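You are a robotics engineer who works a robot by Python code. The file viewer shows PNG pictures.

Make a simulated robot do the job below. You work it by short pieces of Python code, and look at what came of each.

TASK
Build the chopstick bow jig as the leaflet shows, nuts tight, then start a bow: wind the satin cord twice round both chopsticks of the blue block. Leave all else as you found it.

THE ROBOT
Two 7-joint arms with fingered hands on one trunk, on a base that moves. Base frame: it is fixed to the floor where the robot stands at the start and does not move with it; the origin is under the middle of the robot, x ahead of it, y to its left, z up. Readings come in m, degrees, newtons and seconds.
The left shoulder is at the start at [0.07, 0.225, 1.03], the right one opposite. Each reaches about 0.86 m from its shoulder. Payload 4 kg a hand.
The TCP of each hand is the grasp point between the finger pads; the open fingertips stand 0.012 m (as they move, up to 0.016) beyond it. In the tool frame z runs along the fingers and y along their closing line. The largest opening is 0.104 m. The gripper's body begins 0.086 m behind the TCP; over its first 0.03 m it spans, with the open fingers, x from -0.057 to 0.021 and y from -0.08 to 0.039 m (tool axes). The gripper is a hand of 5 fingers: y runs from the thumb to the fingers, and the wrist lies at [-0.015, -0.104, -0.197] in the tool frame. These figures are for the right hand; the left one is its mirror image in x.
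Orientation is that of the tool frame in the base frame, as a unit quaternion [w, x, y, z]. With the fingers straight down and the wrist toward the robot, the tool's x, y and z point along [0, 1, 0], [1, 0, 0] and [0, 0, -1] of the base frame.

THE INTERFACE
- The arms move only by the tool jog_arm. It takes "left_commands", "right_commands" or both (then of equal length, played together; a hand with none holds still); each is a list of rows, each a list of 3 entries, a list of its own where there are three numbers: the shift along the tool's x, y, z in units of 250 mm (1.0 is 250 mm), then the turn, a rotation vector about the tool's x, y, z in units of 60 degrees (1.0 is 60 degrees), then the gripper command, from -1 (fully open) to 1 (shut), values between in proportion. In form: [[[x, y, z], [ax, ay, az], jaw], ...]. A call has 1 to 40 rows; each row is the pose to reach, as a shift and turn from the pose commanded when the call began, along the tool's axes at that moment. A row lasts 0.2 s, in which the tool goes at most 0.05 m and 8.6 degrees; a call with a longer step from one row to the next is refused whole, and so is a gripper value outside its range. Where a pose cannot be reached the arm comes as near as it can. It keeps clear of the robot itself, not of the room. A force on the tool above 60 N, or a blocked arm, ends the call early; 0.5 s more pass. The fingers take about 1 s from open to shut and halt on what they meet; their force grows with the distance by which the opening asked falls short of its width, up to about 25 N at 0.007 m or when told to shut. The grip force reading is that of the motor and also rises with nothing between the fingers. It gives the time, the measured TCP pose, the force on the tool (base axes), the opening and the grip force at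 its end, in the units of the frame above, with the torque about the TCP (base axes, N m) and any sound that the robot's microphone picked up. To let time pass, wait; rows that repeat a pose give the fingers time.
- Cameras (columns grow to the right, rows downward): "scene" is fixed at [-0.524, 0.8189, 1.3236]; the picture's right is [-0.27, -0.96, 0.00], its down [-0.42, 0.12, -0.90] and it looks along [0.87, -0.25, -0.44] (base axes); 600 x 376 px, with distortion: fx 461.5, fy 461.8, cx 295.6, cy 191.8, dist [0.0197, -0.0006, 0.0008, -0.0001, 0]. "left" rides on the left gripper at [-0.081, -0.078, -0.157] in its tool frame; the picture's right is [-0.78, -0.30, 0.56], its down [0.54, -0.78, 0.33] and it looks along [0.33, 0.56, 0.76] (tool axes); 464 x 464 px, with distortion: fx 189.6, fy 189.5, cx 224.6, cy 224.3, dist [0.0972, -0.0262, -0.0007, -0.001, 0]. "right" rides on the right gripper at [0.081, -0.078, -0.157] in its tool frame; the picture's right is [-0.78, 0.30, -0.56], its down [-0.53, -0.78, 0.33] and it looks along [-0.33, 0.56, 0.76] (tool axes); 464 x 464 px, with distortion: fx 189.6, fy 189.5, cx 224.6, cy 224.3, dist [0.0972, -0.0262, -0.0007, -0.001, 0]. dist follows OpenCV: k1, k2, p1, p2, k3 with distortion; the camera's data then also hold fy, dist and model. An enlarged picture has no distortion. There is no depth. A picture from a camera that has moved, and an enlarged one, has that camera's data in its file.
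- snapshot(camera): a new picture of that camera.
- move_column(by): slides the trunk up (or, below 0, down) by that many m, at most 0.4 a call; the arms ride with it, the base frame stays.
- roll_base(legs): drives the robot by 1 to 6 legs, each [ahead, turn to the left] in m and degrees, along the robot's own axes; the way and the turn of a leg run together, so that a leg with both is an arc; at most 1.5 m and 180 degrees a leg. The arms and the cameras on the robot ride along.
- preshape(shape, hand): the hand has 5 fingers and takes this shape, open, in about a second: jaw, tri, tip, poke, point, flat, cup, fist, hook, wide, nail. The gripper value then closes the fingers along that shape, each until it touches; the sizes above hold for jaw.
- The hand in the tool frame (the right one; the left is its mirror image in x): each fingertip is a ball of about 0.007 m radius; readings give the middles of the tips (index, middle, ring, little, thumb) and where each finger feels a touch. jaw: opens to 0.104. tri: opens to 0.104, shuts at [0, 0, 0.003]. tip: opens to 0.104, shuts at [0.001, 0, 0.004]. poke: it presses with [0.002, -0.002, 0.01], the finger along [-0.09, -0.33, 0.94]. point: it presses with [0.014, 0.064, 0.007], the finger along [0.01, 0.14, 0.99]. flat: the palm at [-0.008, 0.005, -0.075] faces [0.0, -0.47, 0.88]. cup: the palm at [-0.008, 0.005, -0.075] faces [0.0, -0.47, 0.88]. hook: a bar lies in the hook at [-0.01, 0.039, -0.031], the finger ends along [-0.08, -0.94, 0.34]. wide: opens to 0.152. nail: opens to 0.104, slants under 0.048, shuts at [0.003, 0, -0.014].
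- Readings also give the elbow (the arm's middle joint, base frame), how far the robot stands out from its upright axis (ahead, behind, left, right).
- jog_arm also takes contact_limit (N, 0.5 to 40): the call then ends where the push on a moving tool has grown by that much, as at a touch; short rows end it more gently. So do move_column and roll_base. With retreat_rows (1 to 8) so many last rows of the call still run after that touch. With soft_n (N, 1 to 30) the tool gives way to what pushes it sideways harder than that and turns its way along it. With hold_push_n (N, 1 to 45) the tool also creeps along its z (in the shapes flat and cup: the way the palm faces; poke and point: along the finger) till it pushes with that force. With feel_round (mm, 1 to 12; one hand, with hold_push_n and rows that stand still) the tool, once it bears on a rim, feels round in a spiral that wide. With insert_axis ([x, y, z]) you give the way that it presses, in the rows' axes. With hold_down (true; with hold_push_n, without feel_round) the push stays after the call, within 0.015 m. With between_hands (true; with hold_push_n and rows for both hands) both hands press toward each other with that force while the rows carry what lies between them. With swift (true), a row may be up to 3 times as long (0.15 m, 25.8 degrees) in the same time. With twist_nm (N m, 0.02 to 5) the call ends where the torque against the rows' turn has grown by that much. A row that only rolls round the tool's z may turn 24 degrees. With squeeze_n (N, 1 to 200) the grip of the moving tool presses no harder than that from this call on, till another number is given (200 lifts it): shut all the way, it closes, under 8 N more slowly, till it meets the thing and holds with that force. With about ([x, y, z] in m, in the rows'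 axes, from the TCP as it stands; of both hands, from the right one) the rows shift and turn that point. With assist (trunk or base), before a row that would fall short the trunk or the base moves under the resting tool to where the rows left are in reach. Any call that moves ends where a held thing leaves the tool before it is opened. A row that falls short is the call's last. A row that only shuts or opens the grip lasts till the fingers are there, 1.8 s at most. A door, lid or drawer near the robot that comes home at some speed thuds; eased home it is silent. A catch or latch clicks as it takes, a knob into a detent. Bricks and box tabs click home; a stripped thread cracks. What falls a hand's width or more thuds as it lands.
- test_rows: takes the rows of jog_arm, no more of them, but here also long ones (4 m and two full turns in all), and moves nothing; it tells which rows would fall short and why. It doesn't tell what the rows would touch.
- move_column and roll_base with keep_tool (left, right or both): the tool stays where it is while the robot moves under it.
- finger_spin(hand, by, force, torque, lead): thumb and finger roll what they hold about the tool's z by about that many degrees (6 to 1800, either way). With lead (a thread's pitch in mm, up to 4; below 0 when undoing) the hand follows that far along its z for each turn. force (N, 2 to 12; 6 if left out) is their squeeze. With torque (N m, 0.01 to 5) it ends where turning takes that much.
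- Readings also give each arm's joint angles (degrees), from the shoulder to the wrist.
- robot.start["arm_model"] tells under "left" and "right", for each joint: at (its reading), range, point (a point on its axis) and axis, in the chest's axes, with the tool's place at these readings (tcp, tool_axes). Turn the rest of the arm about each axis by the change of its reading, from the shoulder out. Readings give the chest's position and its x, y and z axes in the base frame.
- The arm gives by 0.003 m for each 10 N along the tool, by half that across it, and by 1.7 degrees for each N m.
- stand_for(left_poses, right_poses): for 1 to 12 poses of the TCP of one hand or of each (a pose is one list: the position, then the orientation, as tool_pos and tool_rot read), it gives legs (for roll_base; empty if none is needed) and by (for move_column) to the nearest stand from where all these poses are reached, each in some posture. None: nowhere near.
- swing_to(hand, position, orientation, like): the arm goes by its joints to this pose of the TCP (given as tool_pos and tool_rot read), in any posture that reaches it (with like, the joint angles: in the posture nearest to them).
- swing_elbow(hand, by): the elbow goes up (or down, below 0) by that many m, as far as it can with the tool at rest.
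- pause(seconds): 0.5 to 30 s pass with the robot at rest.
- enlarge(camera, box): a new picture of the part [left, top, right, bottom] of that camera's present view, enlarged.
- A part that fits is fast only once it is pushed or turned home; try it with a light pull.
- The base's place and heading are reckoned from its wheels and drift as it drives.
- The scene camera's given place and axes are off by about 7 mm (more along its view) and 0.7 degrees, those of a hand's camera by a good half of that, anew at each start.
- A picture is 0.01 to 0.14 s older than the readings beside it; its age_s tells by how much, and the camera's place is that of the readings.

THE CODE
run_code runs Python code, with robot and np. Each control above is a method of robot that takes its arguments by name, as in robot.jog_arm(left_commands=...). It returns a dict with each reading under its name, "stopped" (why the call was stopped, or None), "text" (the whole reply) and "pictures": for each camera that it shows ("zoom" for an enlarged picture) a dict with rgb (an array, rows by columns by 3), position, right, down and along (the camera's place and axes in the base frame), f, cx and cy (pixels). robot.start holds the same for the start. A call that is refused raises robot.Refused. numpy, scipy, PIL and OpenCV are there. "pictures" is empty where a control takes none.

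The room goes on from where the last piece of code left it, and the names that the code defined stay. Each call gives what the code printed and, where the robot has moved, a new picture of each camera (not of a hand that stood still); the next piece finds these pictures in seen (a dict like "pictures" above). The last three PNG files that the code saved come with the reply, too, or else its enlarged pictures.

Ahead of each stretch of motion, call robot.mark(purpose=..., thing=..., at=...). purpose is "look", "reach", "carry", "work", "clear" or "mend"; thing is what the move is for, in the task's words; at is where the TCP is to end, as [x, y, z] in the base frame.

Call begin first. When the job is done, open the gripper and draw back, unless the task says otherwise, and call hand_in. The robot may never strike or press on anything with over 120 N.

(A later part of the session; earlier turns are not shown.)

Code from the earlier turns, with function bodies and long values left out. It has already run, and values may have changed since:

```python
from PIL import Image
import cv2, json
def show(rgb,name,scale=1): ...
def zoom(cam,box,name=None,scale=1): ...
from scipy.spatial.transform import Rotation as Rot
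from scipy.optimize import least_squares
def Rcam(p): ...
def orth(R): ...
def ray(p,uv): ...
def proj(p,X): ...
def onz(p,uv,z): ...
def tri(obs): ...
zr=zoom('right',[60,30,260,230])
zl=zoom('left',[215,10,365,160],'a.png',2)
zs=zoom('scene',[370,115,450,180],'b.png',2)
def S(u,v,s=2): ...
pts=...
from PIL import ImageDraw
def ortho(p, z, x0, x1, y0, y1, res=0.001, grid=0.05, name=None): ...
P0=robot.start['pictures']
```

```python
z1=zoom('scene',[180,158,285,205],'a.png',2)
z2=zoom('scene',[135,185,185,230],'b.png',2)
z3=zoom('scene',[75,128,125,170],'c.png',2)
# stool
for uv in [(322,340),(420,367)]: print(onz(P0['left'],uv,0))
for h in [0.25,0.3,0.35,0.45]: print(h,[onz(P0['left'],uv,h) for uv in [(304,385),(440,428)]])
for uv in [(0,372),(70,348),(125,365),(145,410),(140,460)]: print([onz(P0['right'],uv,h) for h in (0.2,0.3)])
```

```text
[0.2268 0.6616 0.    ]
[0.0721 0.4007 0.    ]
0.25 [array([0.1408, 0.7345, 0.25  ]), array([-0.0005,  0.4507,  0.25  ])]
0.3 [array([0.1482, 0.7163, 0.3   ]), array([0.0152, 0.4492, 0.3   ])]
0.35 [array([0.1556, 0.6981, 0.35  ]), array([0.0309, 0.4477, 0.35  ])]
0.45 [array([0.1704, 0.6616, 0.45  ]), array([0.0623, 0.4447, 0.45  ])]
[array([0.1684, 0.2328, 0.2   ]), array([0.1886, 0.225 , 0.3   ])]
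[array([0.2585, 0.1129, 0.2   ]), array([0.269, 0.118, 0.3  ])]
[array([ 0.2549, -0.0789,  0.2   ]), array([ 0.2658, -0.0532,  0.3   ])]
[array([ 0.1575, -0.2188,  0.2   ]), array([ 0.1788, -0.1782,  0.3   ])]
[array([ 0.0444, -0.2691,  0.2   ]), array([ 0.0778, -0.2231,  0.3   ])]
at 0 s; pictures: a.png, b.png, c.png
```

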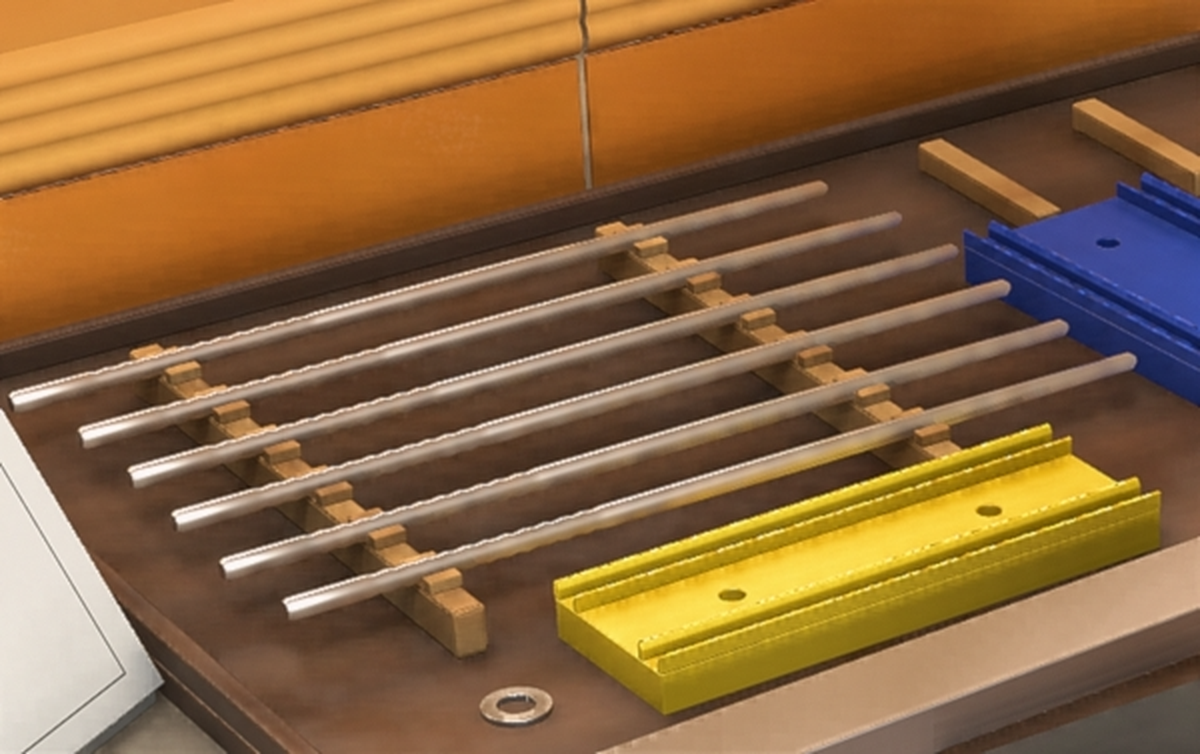

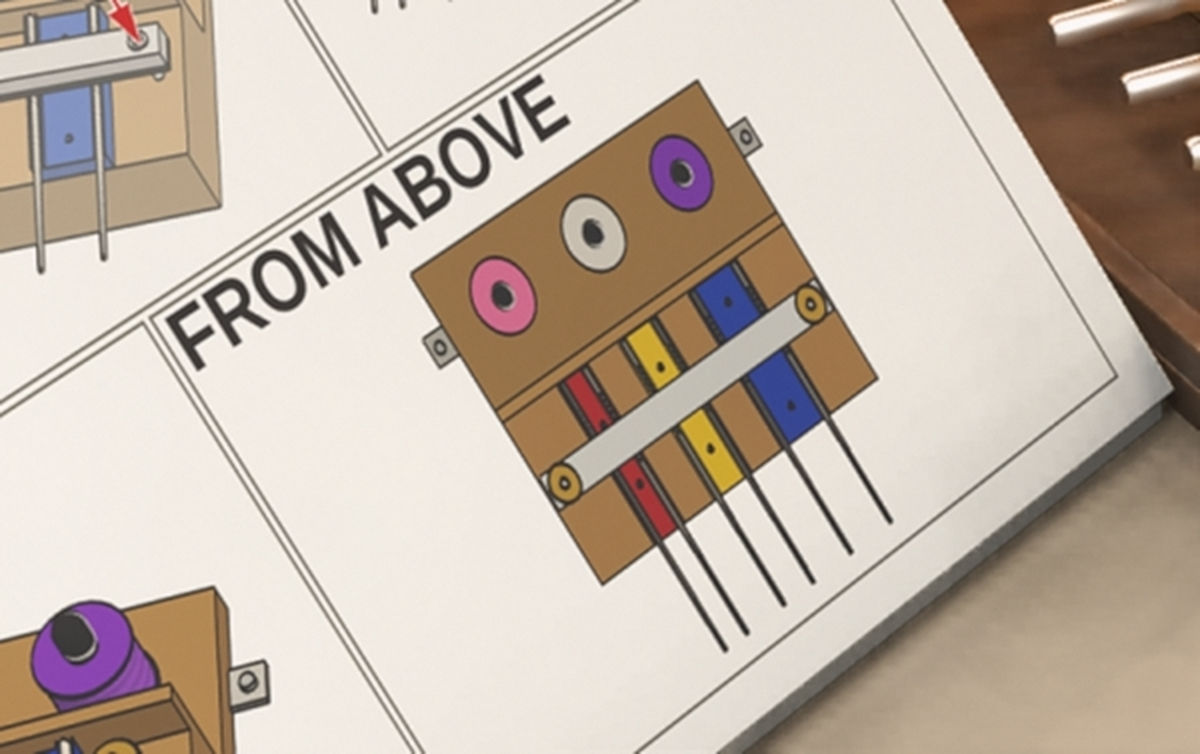

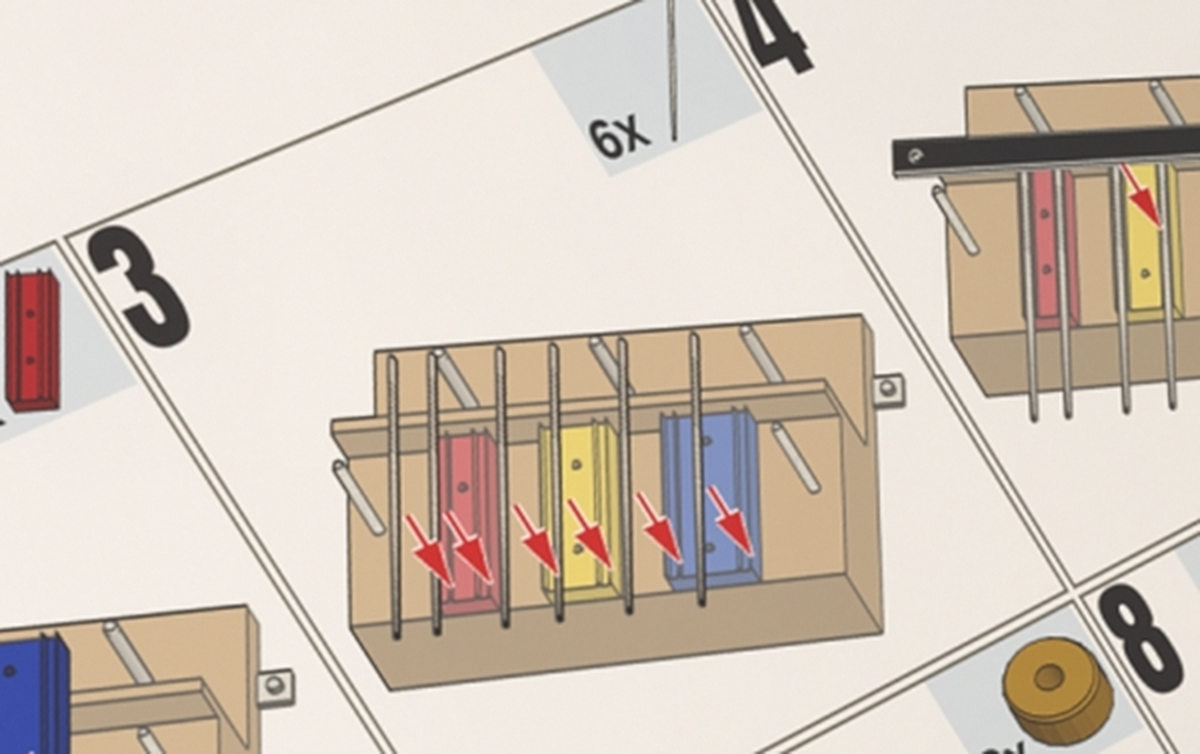

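```python
TH=np.radians(19.0)
def Rz(a): return Rot.from_rotvec([0,0,a]).as_matrix()
RT=Rz(TH)
def B(u,v,z): return RT@np.array([u,v,z],float)
def U(X): return RT.T@np.array(X,float)
R0=np.array([[0,1,0],[1,0,0],[0,0,-1.]])
def Rtool(yaw,pitch=0,roll=0):
    # yaw deg from table's depth axis; pitch>0: fingers lean toward tool +y ; roll about tool y
    return Rz(TH+np.radians(yaw))@R0@Rot.from_rotvec([-np.radians(pitch),0,0]).as_matrix()@Rot.from_rotvec([0,np.radians(roll),0]).as_matrix()
AM=robot.start['arm_model']
def fk(h,q):
    m=AM[h]; R=np.eye(3); t=np.zeros(3); pts=[]
    for i in range(7):
        a=np.array(m['axis'][i]); p=np.array(m['point'][i]); Ri=Rot.from_rotvec(a/np.linalg.norm(a)*np.radians(q[i]-m['at'][i])).as_matrix()
        pts.append(R@p+t)
        t=t+R@(p-Ri@p); R=R@Ri
    return R@np.array(m['tcp'])+t, R@np.array(m['tool_axes']).T, np.array(pts)
def ik(h,p,R,q0,w=0.002):
    rg=np.array(AM[h]['range']); mid=rg.mean(1); hw=(rg[:,1]-rg[:,0])/2
    def f(q):
        pp,RR,_=fk(h,q); return np.r_[(pp-p)*10,Rot.from_matrix(R.T@RR).as_rotvec()*2,w*((q-mid)/hw)**3*5]
    s=least_squares(f,np.clip(q0,rg[:,0]+1,rg[:,1]-1),bounds=(rg[:,0],rg[:,1]))
    return s.x,np.linalg.norm(s.fun[:3])/10
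for k,o in pts.items(): print(k,U(tri(o)[0]))
print('sticks (scene)',[U(onz(z1,S(*uv),0.797)) for uv in [(12,402),(826,188),(287,608),(1133,361),(165,360),(632,238)]])
print('wall foot',[U(onz(zr,S(*uv),0.772)) for uv in [(150,35),(920,490)]])
tests={'red':(0.73,0.2,0.79,-90),'blue':(0.78,0.27,0.79,-90),'yel':(0.69,0.42,0.79,0),'stickfar':(0.89,0.39,0.8,0),'bluepos':(0.73,-0.11,0.83,-90),'stickpos':(0.65,-0.135,0.84,-90),'bar':(0.64,0.37,0.79,0),'barpos':(0.735,-0.035,0.86,0),'washer':(0.545,0.515,0.78,0),'studR':(0.735,-0.175,0.87,-45)}
for ur,dz in [(0.2,0.0),(0.2,0.12),(0.22,0.2)]:
    print('stand',ur,dz)
    for k,(u,v,z,yaw) in tests.items():
        p=np.array([u-ur,v,z-1.029-dz]); R=RT.T@Rtool(yaw)
        q,e=ik('left',p,R,np.array([20,50,40,90,60,-70,0.])); print('  ',k,np.round(q),round(e,4),np.round(fk('left',q)[2][3]+[ur,0,1.029+dz],2))
```

```text
studL_top [0.7329 0.1049 0.8695]
studL_bot [0.7351 0.1046 0.8174]
redpinB [0.7511 0.0474 0.8265]
redpinF [0.704  0.0457 0.8253]
yelpinB [ 0.7626 -0.0261  0.8257]
yelpinF [ 0.6936 -0.0265  0.8297]
cornerFL_top [0.6633 0.1215 0.8163]
cornerFL_bot [0.6616 0.122  0.7723]
spin1 [0.8603 0.0664 0.8272]
spin2 [ 0.8635 -0.0347  0.8264]
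fenceL [0.7985 0.1245 0.8398]
studR_bot [ 0.7325 -0.1766  0.8292]
bluepinF [ 0.683  -0.1119  0.8345]
bluepinB [ 0.7698 -0.1093  0.8347]
purple [ 0.7063 -0.2651  0.813 ]
pink [ 0.7801 -0.265   0.8144]
sticks (scene) [array([0.8841, 0.548 , 0.797 ]), array([0.8888, 0.3225, 0.797 ]), array([0.7475, 0.5404, 0.797 ]), array([0.7515, 0.3166, 0.797 ]), array([0.8859, 0.5082, 0.797 ]), array([0.8882, 0.3798, 0.797 ])]
wall foot [array([0.938 , 0.1613, 0.772 ]), array([ 0.9598, -0.3377,  0.772 ])]
stand 0.2 0.0
   red [ 69.  50. -66.  89. 107. -75. -57.] 0.0 [0.48 0.47 0.96]
   blue [ 72.  48. -67.  70. 111. -83. -72.] 0.0 [0.5  0.46 0.97]
   yel [ 35.  87. -41. 114.  66. -53.  33.] 0.0 [0.3  0.55 1.01]
   stickfar [ 72.  51. -64.  70.  65. -61.  18.] 0.0 [0.48 0.47 0.97]
   bluepos [ 80.  10. -75.  76.  94. -67. -28.] 0.0 [0.59 0.26 0.98]
   stickpos [ 82.  11. -79.  93.  89. -63. -10.] 0.0 [0.59 0.27 0.99]
   bar [-14.  78.  12. 129.  57. -66.  39.] 0.0 [0.27 0.55 0.96]
   barpos [102.  14. -99. 101.  63. -81.  91.] 0.0 [0.59 0.29 1.1 ]
   washer [-30.  46.  54. 120.  67. -83.  -7.] 0.0 [0.17 0.47 0.83]
   studR [ 92.   1. -85.  81.  68. -65.  39.] 0.0 [0.6  0.21 1.04]
stand 0.2 0.12
   red [ 53.  45. -61.  82.  98. -70. -66.] 0.0 [0.47 0.45 1.01]
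   blue [ 58.  42. -60.  62. 103. -78. -81.] 0.0 [0.49 0.43 1.02]
   yel [ 22.  79. -44. 107.  50. -41.  39.] 0.0 [0.31 0.55 1.08]
   stickfar [ 55.  45. -53.  63.  56. -52.  14.] 0.0 [0.48 0.45 1.02]
   bluepos [ 66.   8. -75.  72.  85. -61. -35.] 0.0 [0.57 0.25 1.02]
   stickpos [ 66.  10. -79.  89.  76. -59. -17.] 0.0 [0.57 0.26 1.02]
   bar [ 17.  83. -46. 121.  36. -44.  57.] 0.0 [0.3  0.55 1.1 ]
   barpos [ 81.  14. -96.  99.  43. -83.  91.] 0.0 [0.59 0.29 1.1 ]
   washer [-25.  32.  43. 112.  55. -73. -21.] 0.0 [0.17 0.41 0.9 ]
   studR [ 74.   1. -84.  80.  52. -62.  38.] 0.0 [0.59 0.21 1.06]
stand 0.22 0.2
   red [ 42.  42. -56.  78.  93. -66. -72.] 0.0 [0.47 0.43 1.05]
   blue [ 48.  39. -54.  58.  98. -74. -88.] 0.0 [0.5  0.42 1.06]
   yel [ 14.  74. -46. 102.  38. -33.  45.] 0.0 [0.33 0.54 1.13]
   stickfar [ 45.  41. -46.  59.  50. -45.  11.] 0.0 [0.48 0.43 1.05]
   bluepos [ 57.   8. -75.  70.  78. -56. -39.] 0.0 [0.57 0.25 1.05]
   stickpos [ 54.  10. -79.  87.  67. -56. -21.] 0.0 [0.56 0.26 1.04]
   bar [  9.  77. -49. 114.  20. -38.  65.] 0.0 [0.32 0.54 1.14]
   barpos [ 63.  14. -89.  97.  26. -84.  86.] 0.0 [0.58 0.29 1.08]
   washer [-24.  22.  42. 105.  52. -67. -34.] 0.0 [0.18 0.36 0.95]
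   studR [ 62.   0. -83.  78.  40. -60.  37.] 0.0 [0.58 0.21 1.07]
at 0 s; pictures: none, as the robot has not moved
```

```python
import time, pickle
def mosaic(cam,box=None,zf=3):
    W,H=(600,376) if cam=='scene' else (464,464)
    if box is None: box=[0,0,W,H]
    tw,thh=W/zf,H/zf
    nx=max(1,int(np.ceil((box[2]-box[0]-tw)/(tw*0.85)))+1); ny=max(1,int(np.ceil((box[3]-box[1]-thh)/(thh*0.85)))+1)
    tiles=[]
    for y in (np.linspace(box[1],box[3]-thh,ny) if ny>1 else [(box[1]+box[3]-thh)/2]):
        for x in (np.linspace(box[0],box[2]-tw,nx) if nx>1 else [(box[0]+box[2]-tw)/2]):
            x=min(max(x,0),W-tw); y=min(max(y,0),H-thh)
            tiles.append(robot.enlarge(camera=cam,box=[int(x),int(y),int(x)+int(tw),int(y)+int(thh)])['pictures']['zoom'])
    f=max(t['f'] for t in tiles)
    x0=min(-t['cx']/t['f'] for t in tiles); x1=max((t['rgb'].shape[1]-t['cx'])/t['f'] for t in tiles)
    y0=min(-t['cy']/t['f'] for t in tiles); y1=max((t['rgb'].shape[0]-t['cy'])/t['f'] for t in tiles)
    cx,cy=-x0*f,-y0*f; Wm,Hm=int((x1-x0)*f),int((y1-y0)*f)
    acc=np.zeros((Hm,Wm,3),np.float32); ws=np.zeros((Hm,Wm),np.float32)
    for t in tiles:
        s=f/t['f']; M=np.array([[s,0,cx-s*t['cx']],[0,s,cy-s*t['cy']]]); h,w=t['rgb'].shape[:2]
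        wt=np.minimum.outer(np.minimum(np.arange(h),np.arange(h)[::-1]),np.minimum(np.arange(w),np.arange(w)[::-1])).astype(np.float32)**2+1e-3
        wi=cv2.warpAffine(wt,M,(Wm,Hm)); acc+=cv2.warpAffine(t['rgb'].astype(np.float32),M,(Wm,Hm),flags=cv2.INTER_CUBIC,borderMode=cv2.BORDER_REPLICATE)*wi[...,None]; ws+=wi
    p={k:tiles[0][k] for k in ('position','right','down','along')}
    p.update(f=f,cx=cx,cy=cy,rgb=np.clip(acc/np.maximum(ws,1e-6)[...,None],0,255).astype(np.uint8),cam=cam)
    return p
t0=time.time()
V={}
V['L0']=mosaic('left',[130,0,464,360],4); print(time.time()-t0,V['L0']['rgb'].shape,V['L0']['f'])
V['R0']=mosaic('right',[0,0,380,280],4)
V['S0']=mosaic('scene',[170,90,560,270],6); print(time.time()-t0,V['S0']['rgb'].shape,V['S0']['f'])
show(V['R0']['rgb'],'a.png',0.8)
```

```text
17.76463556289673 (1459, 1355, 3) 806.2
51.836503982543945 (1091, 2357, 3) 2803.2
at 0 s; pictures: a.png
```

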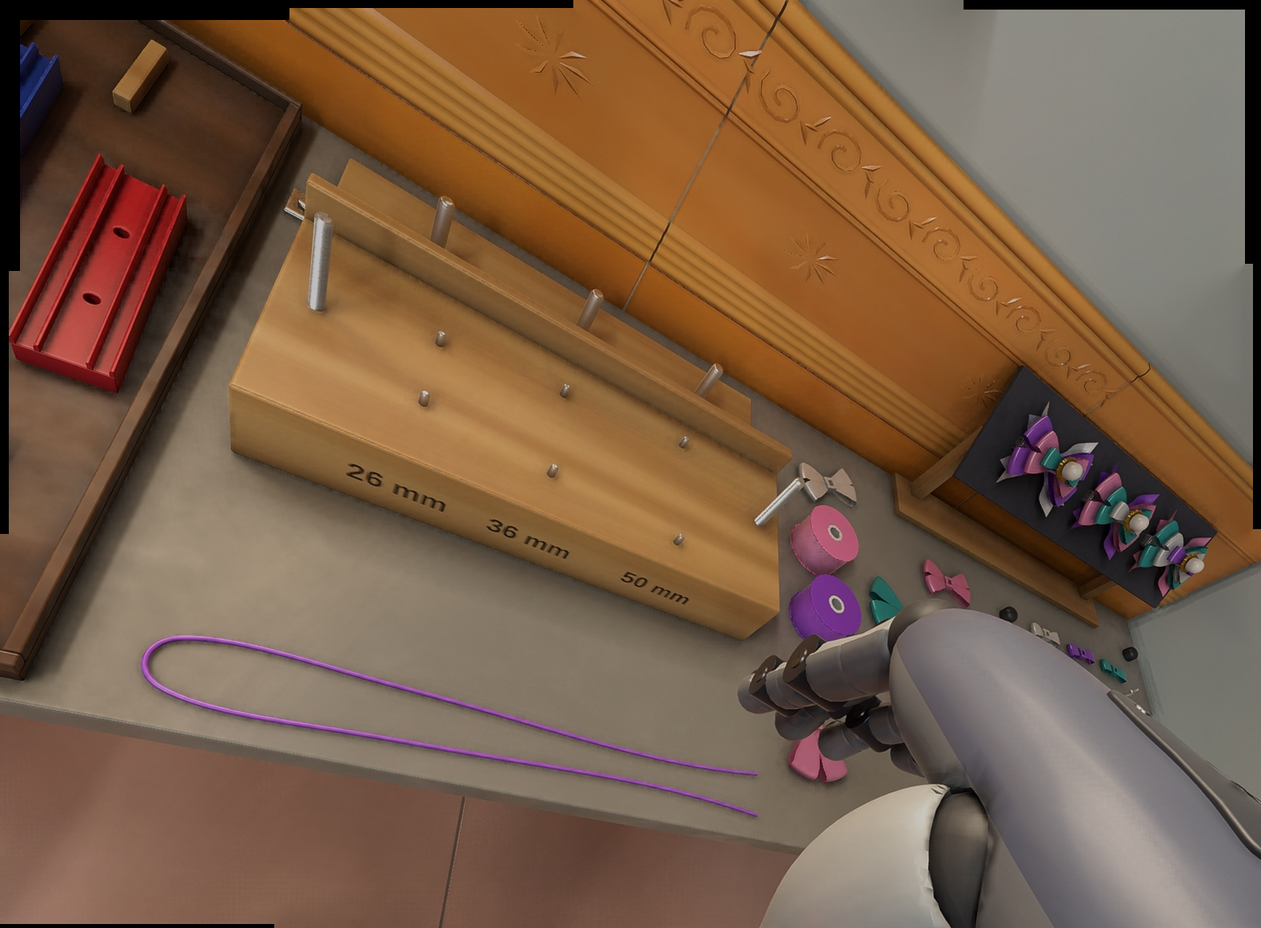

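```python
ST=dict(robot.start)
LOG=[]
def upd(r):
    global ST
    ST={**ST,**{k:v for k,v in r.items() if k!='pictures'}}; LOG.append({k:v for k,v in r.items() if k!='pictures'}); return r
robot.mark(purpose='reach',thing='red block',at=list(B(0.70,0.21,0.92)))
r=upd(robot.move_column(by=0.12)); print(r['text'])
V['L1']=mosaic('left',[130,30,420,360],4)
V['R1']=mosaic('right',[20,60,330,300],4)
```

```text
time_s: 2.0
left_tool_pos: [0.3442, 0.5039, 1.06]
left_tool_rot: [-0.001, 0.707, 0.707, 0.0]
left_ft_force: [-0.2, 1.3, 0.2]
left_wrist_torque: [-0.01, -0.01, 0.04]
left_width: 0.1034
left_grasp_force: 0.0
left_shape: jaw
left_fingertips: [[-0.0058, 0.0584, 0.0027], [0.0113, 0.0591, 0.0045], [0.0275, 0.0599, -0.0002], [0.0428, 0.0575, -0.0191], [-0.0003, -0.0599, 0.0019]]
left_joint angles: [-37.1, 66.1, 76.2, 119.7, 84.9, -93.9, 6.5]
left_elbow: [0.0052, 0.5361, 1.0564]
right_tool_pos: [0.4335, 0.0808, 1.0961]
right_tool_rot: [-0.001, 0.707, 0.707, 0.0]
right_ft_force: [-0.1, -0.3, 0.0]
right_wrist_torque: [0.02, -0.01, 0.0]
right_width: 0.1036
right_grasp_force: 0.0
right_shape: jaw
right_fingertips: [[0.0069, 0.0583, 0.003], [-0.0111, 0.0588, 0.0041], [-0.0281, 0.0592, -0.0007], [-0.0441, 0.0567, -0.018], [-0.0002, -0.0593, 0.0028]]
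right_joint angles: [111.4, 6.3, -83.1, 106.6, -103.5, 99.1, -81.7]
right_elbow: [0.3753, -0.2413, 1.276]
trunk travel left (down, up): [-0.645, 0.295]
robot x, y, heading: [-0.0016, 0.0033, 0.1]
stands out: [0.51, 0.27, 0.596, 0.308]
chest position: [0.0004, 0.0011, 1.1492]
chest axes: [[1.0, 0.0, -0.0004], [0.0, 1.0, -0.0004], [0.0004, 0.0004, 1.0]]
at 2 s; pictures: scene, right, left, 088_zoom.png, 089_zoom.png, 090_zoom.png
```

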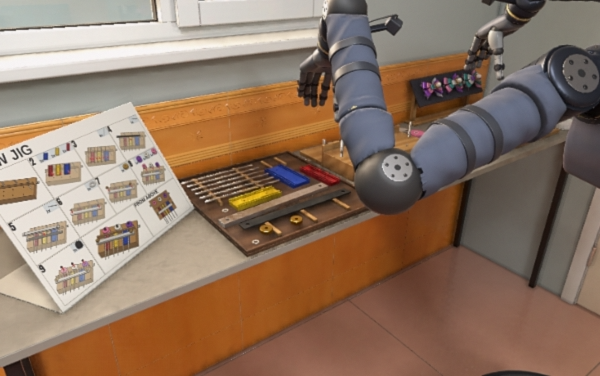

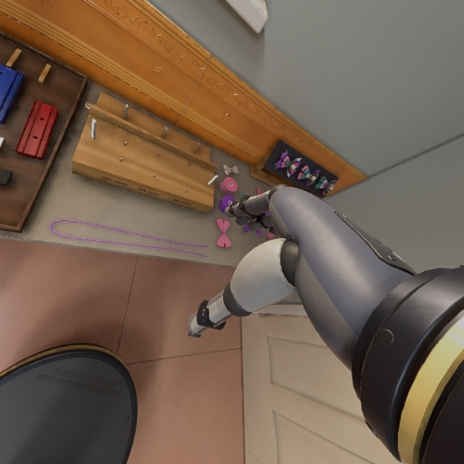

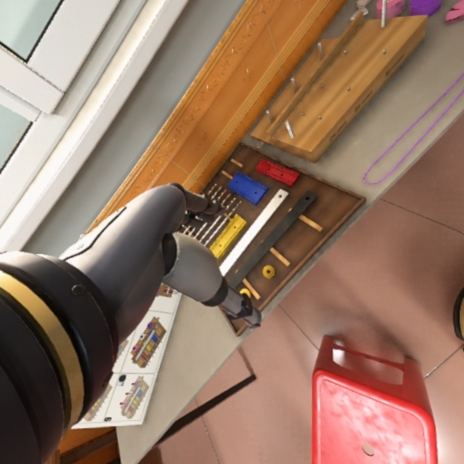

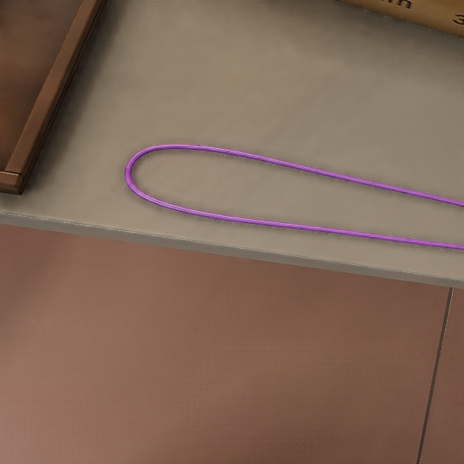

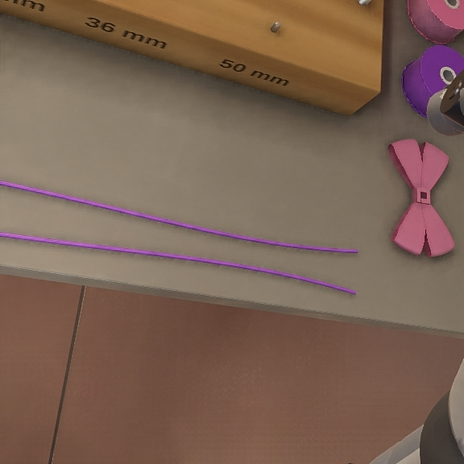

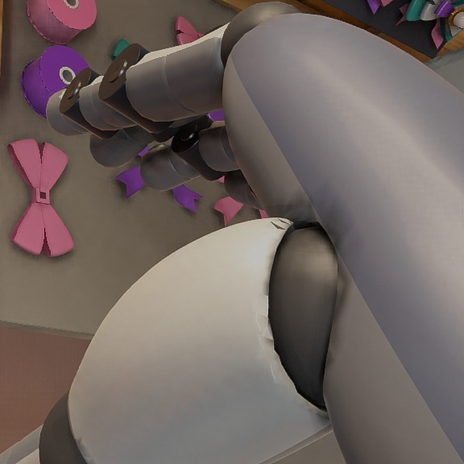

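```python
V['S1']=mosaic('scene',[175,135,370,262],6)
for k in V: print(k,V[k]['position'],V[k]['along'],V[k]['right'])
pickle.dump(V,open('V.pkl','wb'))
r=upd(robot.roll_base(legs=[[0.22,19.0]])); print(r['text'])
show(V['S1']['rgb'],'a.png',1)
```

```text
L0 [0.2663 0.4252 1.099 ] [ 0.5555  0.3334 -0.7618] [-0.297  -0.7761 -0.5563]
R0 [0.3564 0.1604 1.134 ] [ 0.555  -0.3349 -0.7615] [ 0.2961 -0.776   0.5569]
S0 [-0.524   0.8189  1.3236] [ 0.8659 -0.2466 -0.4352] [-0.2739 -0.9618  0.    ]
L1 [0.2672 0.4248 1.2184] [ 0.5553  0.3327 -0.7622] [-0.298  -0.776  -0.5559]
R1 [0.3558 0.1612 1.2538] [ 0.5541 -0.3341 -0.7624] [ 0.2977 -0.7757  0.5563]
S1 [-0.524   0.8189  1.3236] [ 0.8659 -0.2466 -0.4352] [-0.2739 -0.9618  0.    ]
time_s: 4.3
left_tool_pos: [0.3787, 0.6217, 1.0608]
left_tool_rot: [-0.001, 0.583, 0.813, 0.0]
left_ft_force: [0.4, 0.1, -0.9]
left_wrist_torque: [-0.03, -0.01, 0.01]
left_width: 0.1034
left_grasp_force: 0.1
left_shape: jaw
left_fingertips: [[-0.0058, 0.0584, 0.0027], [0.0113, 0.0591, 0.0045], [0.0275, 0.0599, -0.0002], [0.0428, 0.0575, -0.0191], [-0.0003, -0.0599, 0.0019]]
left_joint angles: [-37.0, 66.2, 76.3, 119.7, 85.0, -94.0, 6.5]
left_elbow: [0.0474, 0.5452, 1.0553]
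right_tool_pos: [0.6002, 0.2475, 1.0968]
right_tool_rot: [0.0, 0.582, 0.813, 0.0]
right_ft_force: [0.0, -0.1, 0.1]
right_wrist_torque: [-0.01, 0.01, 0.01]
right_width: 0.1036
right_grasp_force: 0.0
right_shape: jaw
right_fingertips: [[0.0069, 0.0583, 0.003], [-0.0111, 0.0588, 0.0041], [-0.0281, 0.0592, -0.0007], [-0.0441, 0.0567, -0.018], [-0.0002, -0.0593, 0.0028]]
right_joint angles: [111.5, 6.3, -83.1, 106.7, -103.4, 99.2, -81.6]
right_elbow: [0.6497, -0.075, 1.273]
trunk travel left (down, up): [-0.646, 0.294]
robot x, y, heading: [0.218, 0.0344, 19.0]
stands out: [0.509, 0.27, 0.596, 0.308]
chest position: [0.2142, 0.0329, 1.1498]
chest axes: [[0.9472, 0.3207, 0.0005], [-0.3207, 0.9472, 0.0001], [-0.0004, -0.0002, 1.0]]
at 4 s; pictures: scene, right, left, a.png
```

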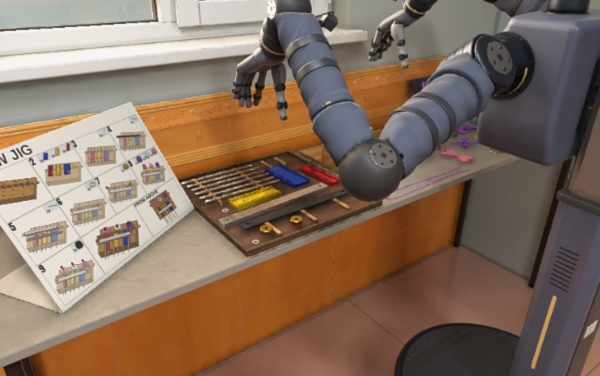

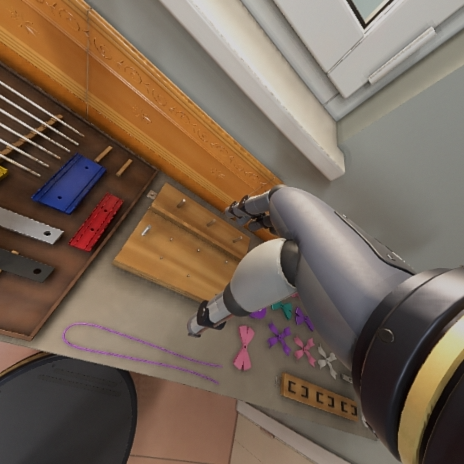

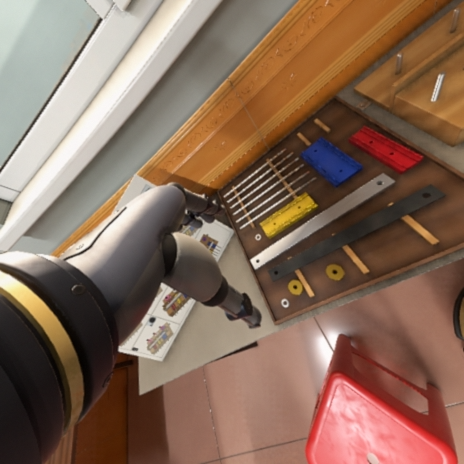

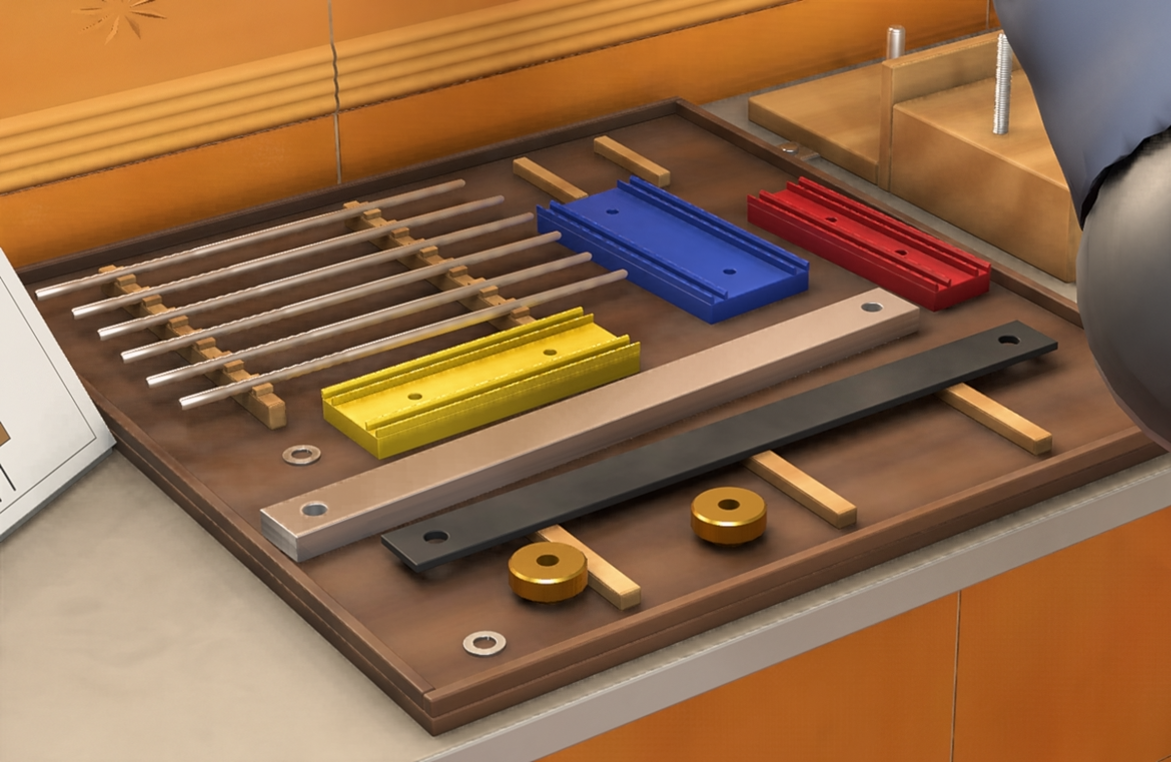

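```python
V['L2']=mosaic('left',[205,20,464,330],5)
V['R2']=mosaic('right',[0,70,380,440],4)
pickle.dump(V,open('V.pkl','wb'))
show(V['L2']['rgb'],'a.png',1); show(V['R2']['rgb'],'b.png',1)
print(V['L2']['rgb'].shape,V['R2']['rgb'].shape)
```

```text
(1608, 1322, 3) (1534, 1569, 3)
at 4 s; pictures: a.png, b.png
```

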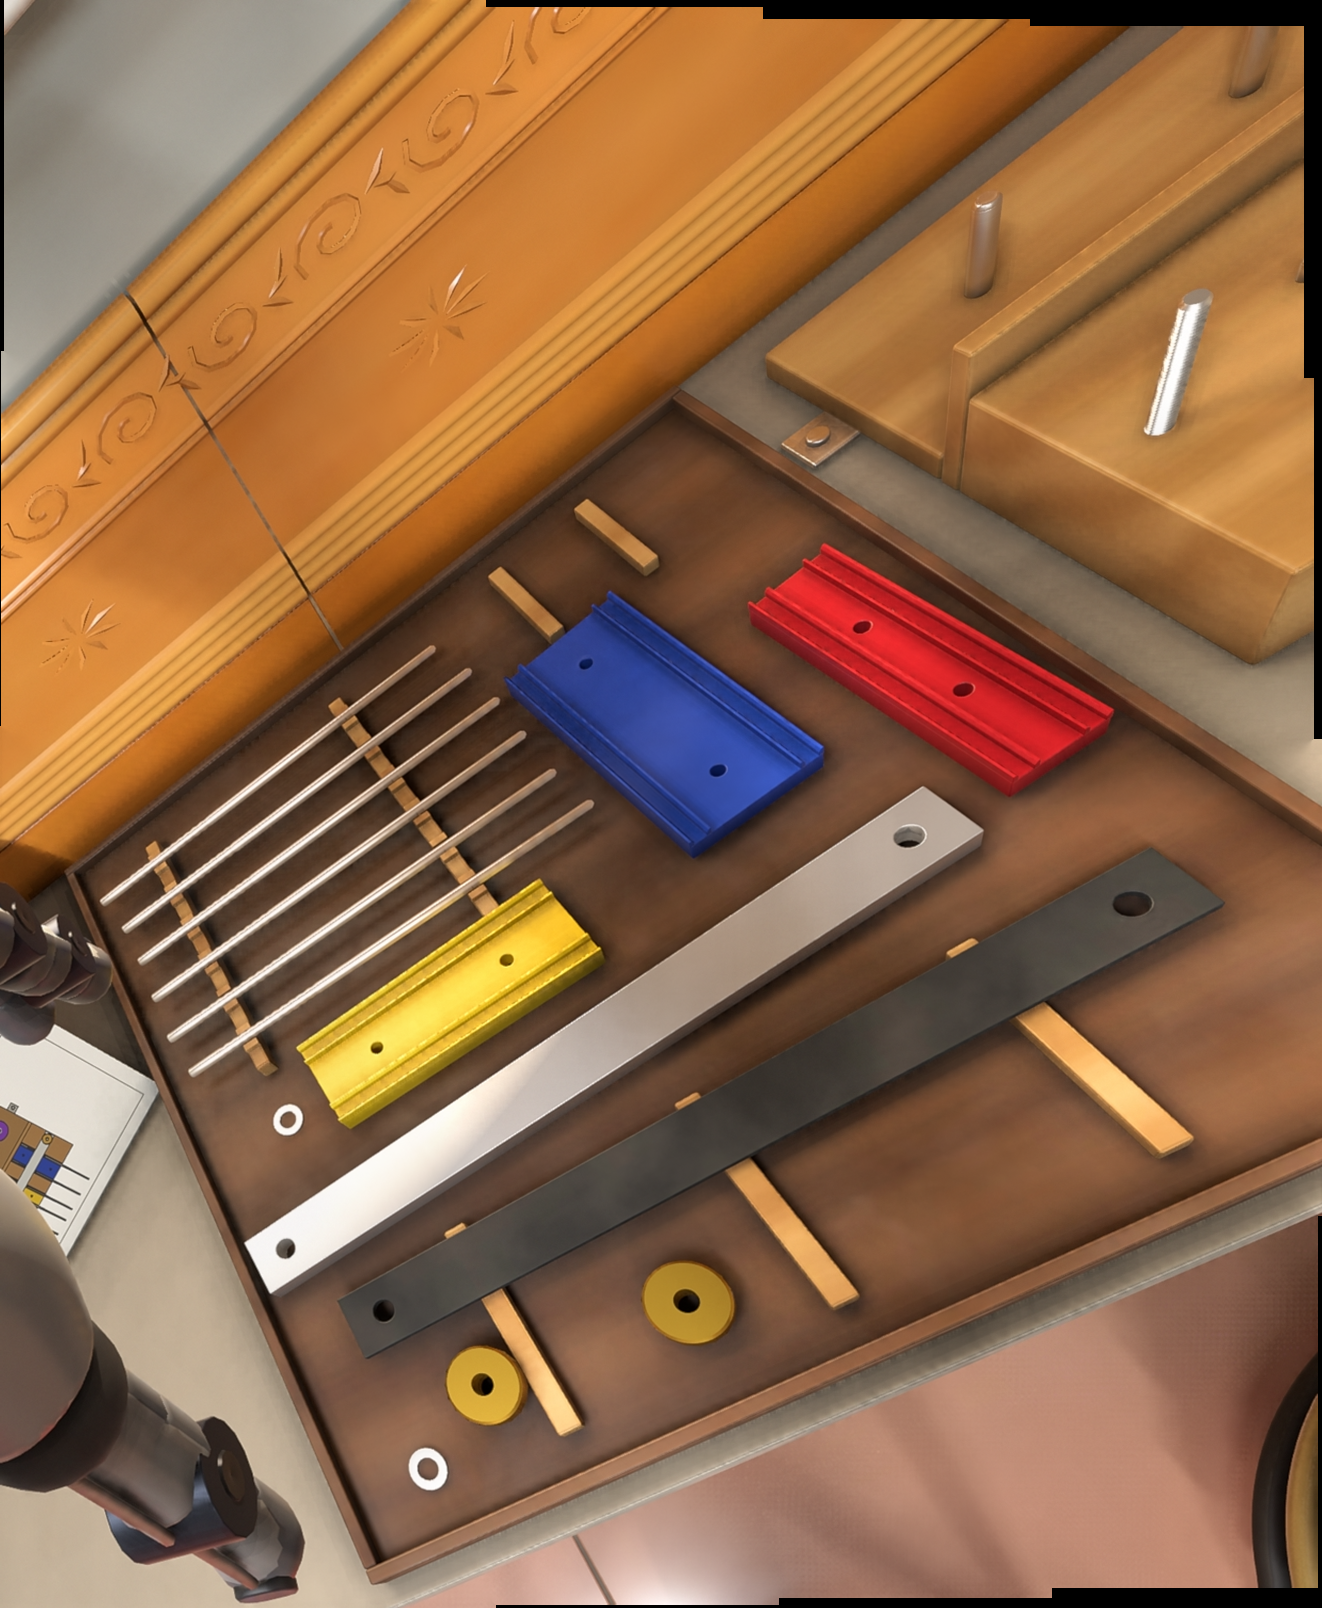

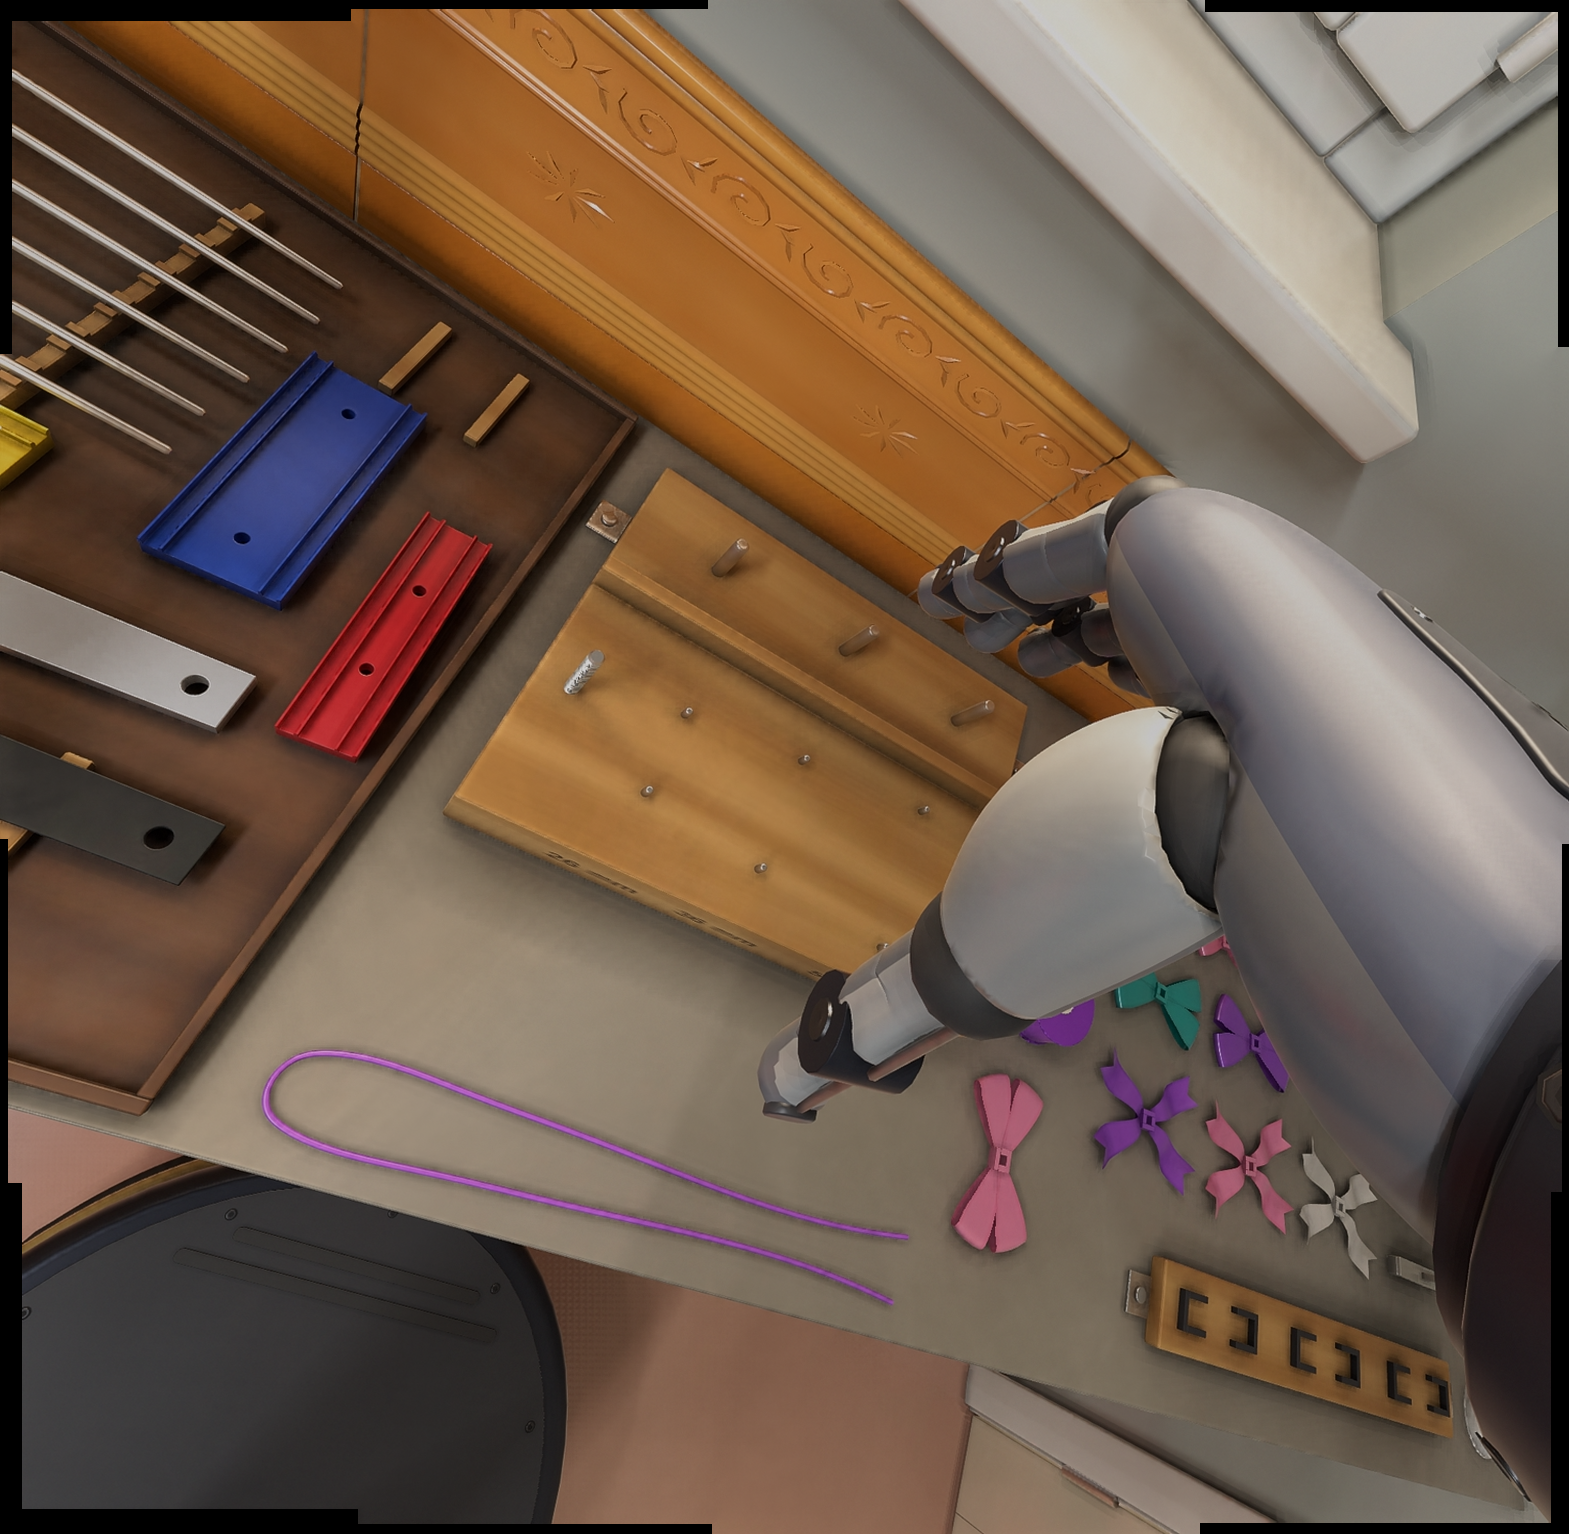

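```python
from scipy.spatial.transform import Slerp
def q2R(q): return Rot.from_quat([q[1],q[2],q[3],q[0]]).as_matrix()
def R2q(R):
    q=Rot.from_matrix(R).as_quat(); return [q[3],q[0],q[1],q[2]]
def pose(h): return np.array(ST[h+'_tool_pos'],float),q2R(ST[h+'_tool_rot'])
JAW={'left':-1.0,'right':-1.0}
def jw(width,full=0.104): return float(np.clip(1-2*width/full,-1,1))
def ang(Ra,Rb): return np.degrees(np.linalg.norm(Rot.from_matrix(Ra.T@Rb).as_rotvec()))
def sample(h,wps,v=0.04,w=7.5,n=None,ease=True,start=None):
    """wps: (p,R,jaw[,v]) ; returns list of (p,R,jaw)"""
    p0,Ra=start if start is not None else pose(h); P=[p0];Rs=[Ra];J=[JAW[h]];T=[0.]
    for wp in wps:
        p,R,j=wp[:3]; vv=wp[3] if len(wp)>3 else v
        p=P[-1] if p is None else np.array(p,float); R=Rs[-1] if R is None else R; j=J[-1] if j is None else j
        T.append(T[-1]+max(np.linalg.norm(p-P[-1])/vv,ang(Rs[-1],R)/w,1e-3)); P.append(p);Rs.append(R);J.append(j)
    T=np.array(T); P=np.array(P); sl=Slerp(T,Rot.from_matrix(Rs)); Tt=T[-1]
    e=1.0 if (ease and Tt>2.5) else 0
    N=int(np.ceil(Tt+e-1e-6)) if n is None else n
    N=max(N,1)
    wts=np.ones(N)
    if e and N>3: wts[0]=0.55; wts[-1]=0.45
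    ts=np.cumsum(wts)/wts.sum()*Tt; ts[-1]=Tt
    return [(np.array([np.interp(t,T,P[:,i]) for i in range(3)]),sl(min(t,Tt)).as_matrix(),float(np.interp(t,T,J))) for t in ts]
def torows(h,seq):
    p0,Ra=pose(h)
    return [[list(map(float,Ra.T@(p-p0)/0.25)),list(map(float,np.degrees(Rot.from_matrix(Ra.T@R).as_rotvec())/60)),float(np.clip(j,-1,1))] for p,R,j in seq]
def yawof(R):
    y=RT.T@R[:,1]; return np.degrees(np.arctan2(y[1],y[0]))
def brief(r,hs=('left','right')):
    for h in hs:
        p,R=pose(h)
        print(h,'uvz',U(p),'yaw %.2f'%yawof(R),'z-axis',np.round(RT.T@R[:,2],3),'F',ST[h+'_ft_force'],'T',ST[h+'_wrist_torque'],'w',ST[h+'_width'],'g',ST[h+'_grasp_force'],'q',ST[h+'_joint angles'])
    known=('time_s','left_','right_','trunk','robot x','stands','chest')
    for l in r['text'].split('\n'):
        if not l.startswith(known) or 'touch' in l or 'mean' in l: print('  >',l)
    if r.get('stopped'): print('STOPPED',r['stopped'])
def plan(L=None,R=None,v=0.04,w=7.5,ease=True):
    hs={h:x for h,x in (('left',L),('right',R)) if x is not None}
    N=max(len(sample(h,x,v,w,ease=ease)) for h,x in hs.items())
    return {h:sample(h,x,v,w,N,ease) for h,x in hs.items()}
def run(seqs,quiet=False,**kw):
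    r=upd(robot.jog_arm(**{h+'_commands':torows(h,s) for h,s in seqs.items()},**kw))
    for h,s in seqs.items(): JAW[h]=s[-1][2]
    if not quiet: brief(r,list(seqs))
    return r
def go(L=None,R=None,v=0.04,w=7.5,ease=True,quiet=False,**kw): return run(plan(L,R,v,w,ease),quiet,**kw)
def test(L=None,R=None,v=0.04,w=7.5):
    s=plan(L,R,v,w); r=robot.test_rows(**{h+'_commands':torows(h,x) for h,x in s.items()}); print(len(list(s.values())[0]),'rows:',r['text'])
L2,R2=V['L2'],V['R2']
for k,a,b in [('redB',(862,627),(419,591)),('redF',(962,690),(367,669)),('blueB',(586,664),(348,414)),('blueF',(717,770),(242,538)),('barR',(909,836),(195,685)),('stripR',(1132,903),(159,838)),('stud',(1196,297),(597,656)),('spin1',(988,198),(742,544))]:
    X,e=tri([(L2,a),(R2,b)]); print(k,U(X),np.round(e,4))
print(repr(ST['left_tool_rot']),repr(ST['left_tool_pos']))
wl=[(B(0.733,0.197,0.885),Rtool(-90),jw(0.062))]; wr=[(B(0.62,-0.34,0.96),Rtool(55),-1)]
test(wl,wr)
```

```text
redB [0.7556 0.195  0.7898] [0.0006 0.0006]
redF [0.7079 0.1906 0.7883] [0.0002 0.0002]
blueB [0.8207 0.2755 0.7929] [0.0011 0.0011]
blueF [0.7347 0.2683 0.7919] [0.0002 0.0002]
barR [0.6661 0.2395 0.7919] [0.0003 0.0003]
stripR [0.6065 0.2103 0.7904] [0.0009 0.0009]
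stud [0.7397 0.1052 0.8676] [0.001 0.001]
spin1 [0.8703 0.0669 0.825 ] [0.002 0.002]
[-0.001, 0.583, 0.813, 0.0] [0.3787, 0.6217, 1.0608]
13 rows: right hand would fall short: row 11, 12, 13 (row 11: joint 7 at its end (1 is at the shoulder); short by 0.022 m and 3.0 degrees; another posture of the arm reaches the last pose; with assist the robot looks for a place from which the rows are in reach)
left fingertips at the last pose, as now bent (base frame): [[0.643, 0.368, 0.882], [0.659, 0.373, 0.881], [0.676, 0.377, 0.886], [0.689, 0.385, 0.905], [0.611, 0.481, 0.883]]
right fingertips at the last pose, as now bent (base frame): [[0.706, -0.062, 0.958], [0.723, -0.065, 0.957], [0.739, -0.07, 0.961], [0.753, -0.076, 0.98], [0.679, -0.176, 0.959]]
at 4 s; pictures: scene
```

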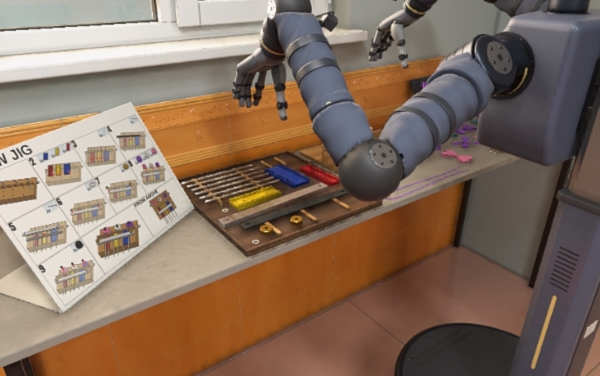

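```python
def chest(): return np.array(ST['chest position']),np.array(ST['chest axes']).T
def toch(p,R):
    c,Rc=chest(); return Rc.T@(p-c),Rc.T@R
for h in ('left','right'):
    p,R,_=fk(h,ST[h+'_joint angles']); c,Rc=chest(); print(h,Rc@p+c-pose(h)[0],ang(Rc@R,pose(h)[1]))
def simq(h,seq,q=None,every=1):
    q=np.array(ST[h+'_joint angles']) if q is None else q
    for i,(p,R,j) in enumerate(seq):
        pc,Rc_=toch(p,R)
        for it in range(30):
            pp,RR,_=fk(h,q); e=np.r_[pc-pp,Rot.from_matrix(Rc_@RR.T).as_rotvec()*0.2]
            if np.linalg.norm(e)<1e-4: break
            J=np.zeros((6,7))
            for k in range(7):
                d=q.copy(); d[k]+=0.01; p2,R2_,_=fk(h,d); J[:,k]=np.r_[p2-pp,Rot.from_matrix(R2_@RR.T).as_rotvec()*0.2]/0.01
            q=q+np.clip(np.linalg.pinv(J,1e-4)@e,-4,4)
        if i%every==0 or i==len(seq)-1: print(i,np.round(q),np.round(U(chest()[1]@fk(h,q)[2][3]+chest()[0]),2))
    return q
s=plan(wl,wr); simq('left',s['left'],every=3); simq('right',s['right'],every=2)
print(ik('right',*toch(*wr[0][:2]),np.array([30,50,-40,90,-60,70,0.])))
```

```text
left [-0.0004 -0.0009 -0.0004] 0.18045752128643355
right [-0.0011 -0.0004 -0.0003] 0.14385256257939538
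0 [-37.  67.  74. 120.  86. -92.   4.] [0.22 0.5  1.06]
3 [-39.  74.  60. 119.  94. -77. -10.] [0.25 0.51 1.08]
6 [-43.  90.  45. 114. 108. -59. -30.] [0.31 0.52 1.15]
9 [-60. 112.  47. 103. 130. -49. -59.] [0.41 0.49 1.21]
12 [-75. 127.  55.  90. 139. -53. -78.] [0.49 0.44 1.19]
0 [ 111.   10.  -83.  111. -104.   98.  -84.] [ 0.59 -0.3   1.27]
2 [ 107.   25.  -83.  123. -107.   91.  -94.] [ 0.58 -0.39  1.24]
4 [ 102.   40.  -83.  132. -108.   83. -108.] [ 0.54 -0.46  1.21]
6 [  98.   57.  -83.  136. -105.   73. -128.] [ 0.47 -0.53  1.18]
8 [  94.   72.  -84.  135.  -98.   62. -153.] [ 0.4  -0.57  1.16]
10 [  90.   84.  -85.  130.  -85.   57. -183.] [ 0.34 -0.59  1.15]
12 [  88.   89.  -86.  124.  -75.   57. -205.] [ 0.31 -0.59  1.15]
(array([-10.2382, 122.9137,  -8.3549, 123.9526, -35.1551,  27.6354, 125.9649]), np.float64(2.5663496755455656e-06))
at 4 s; pictures: none, as the robot has not moved
```

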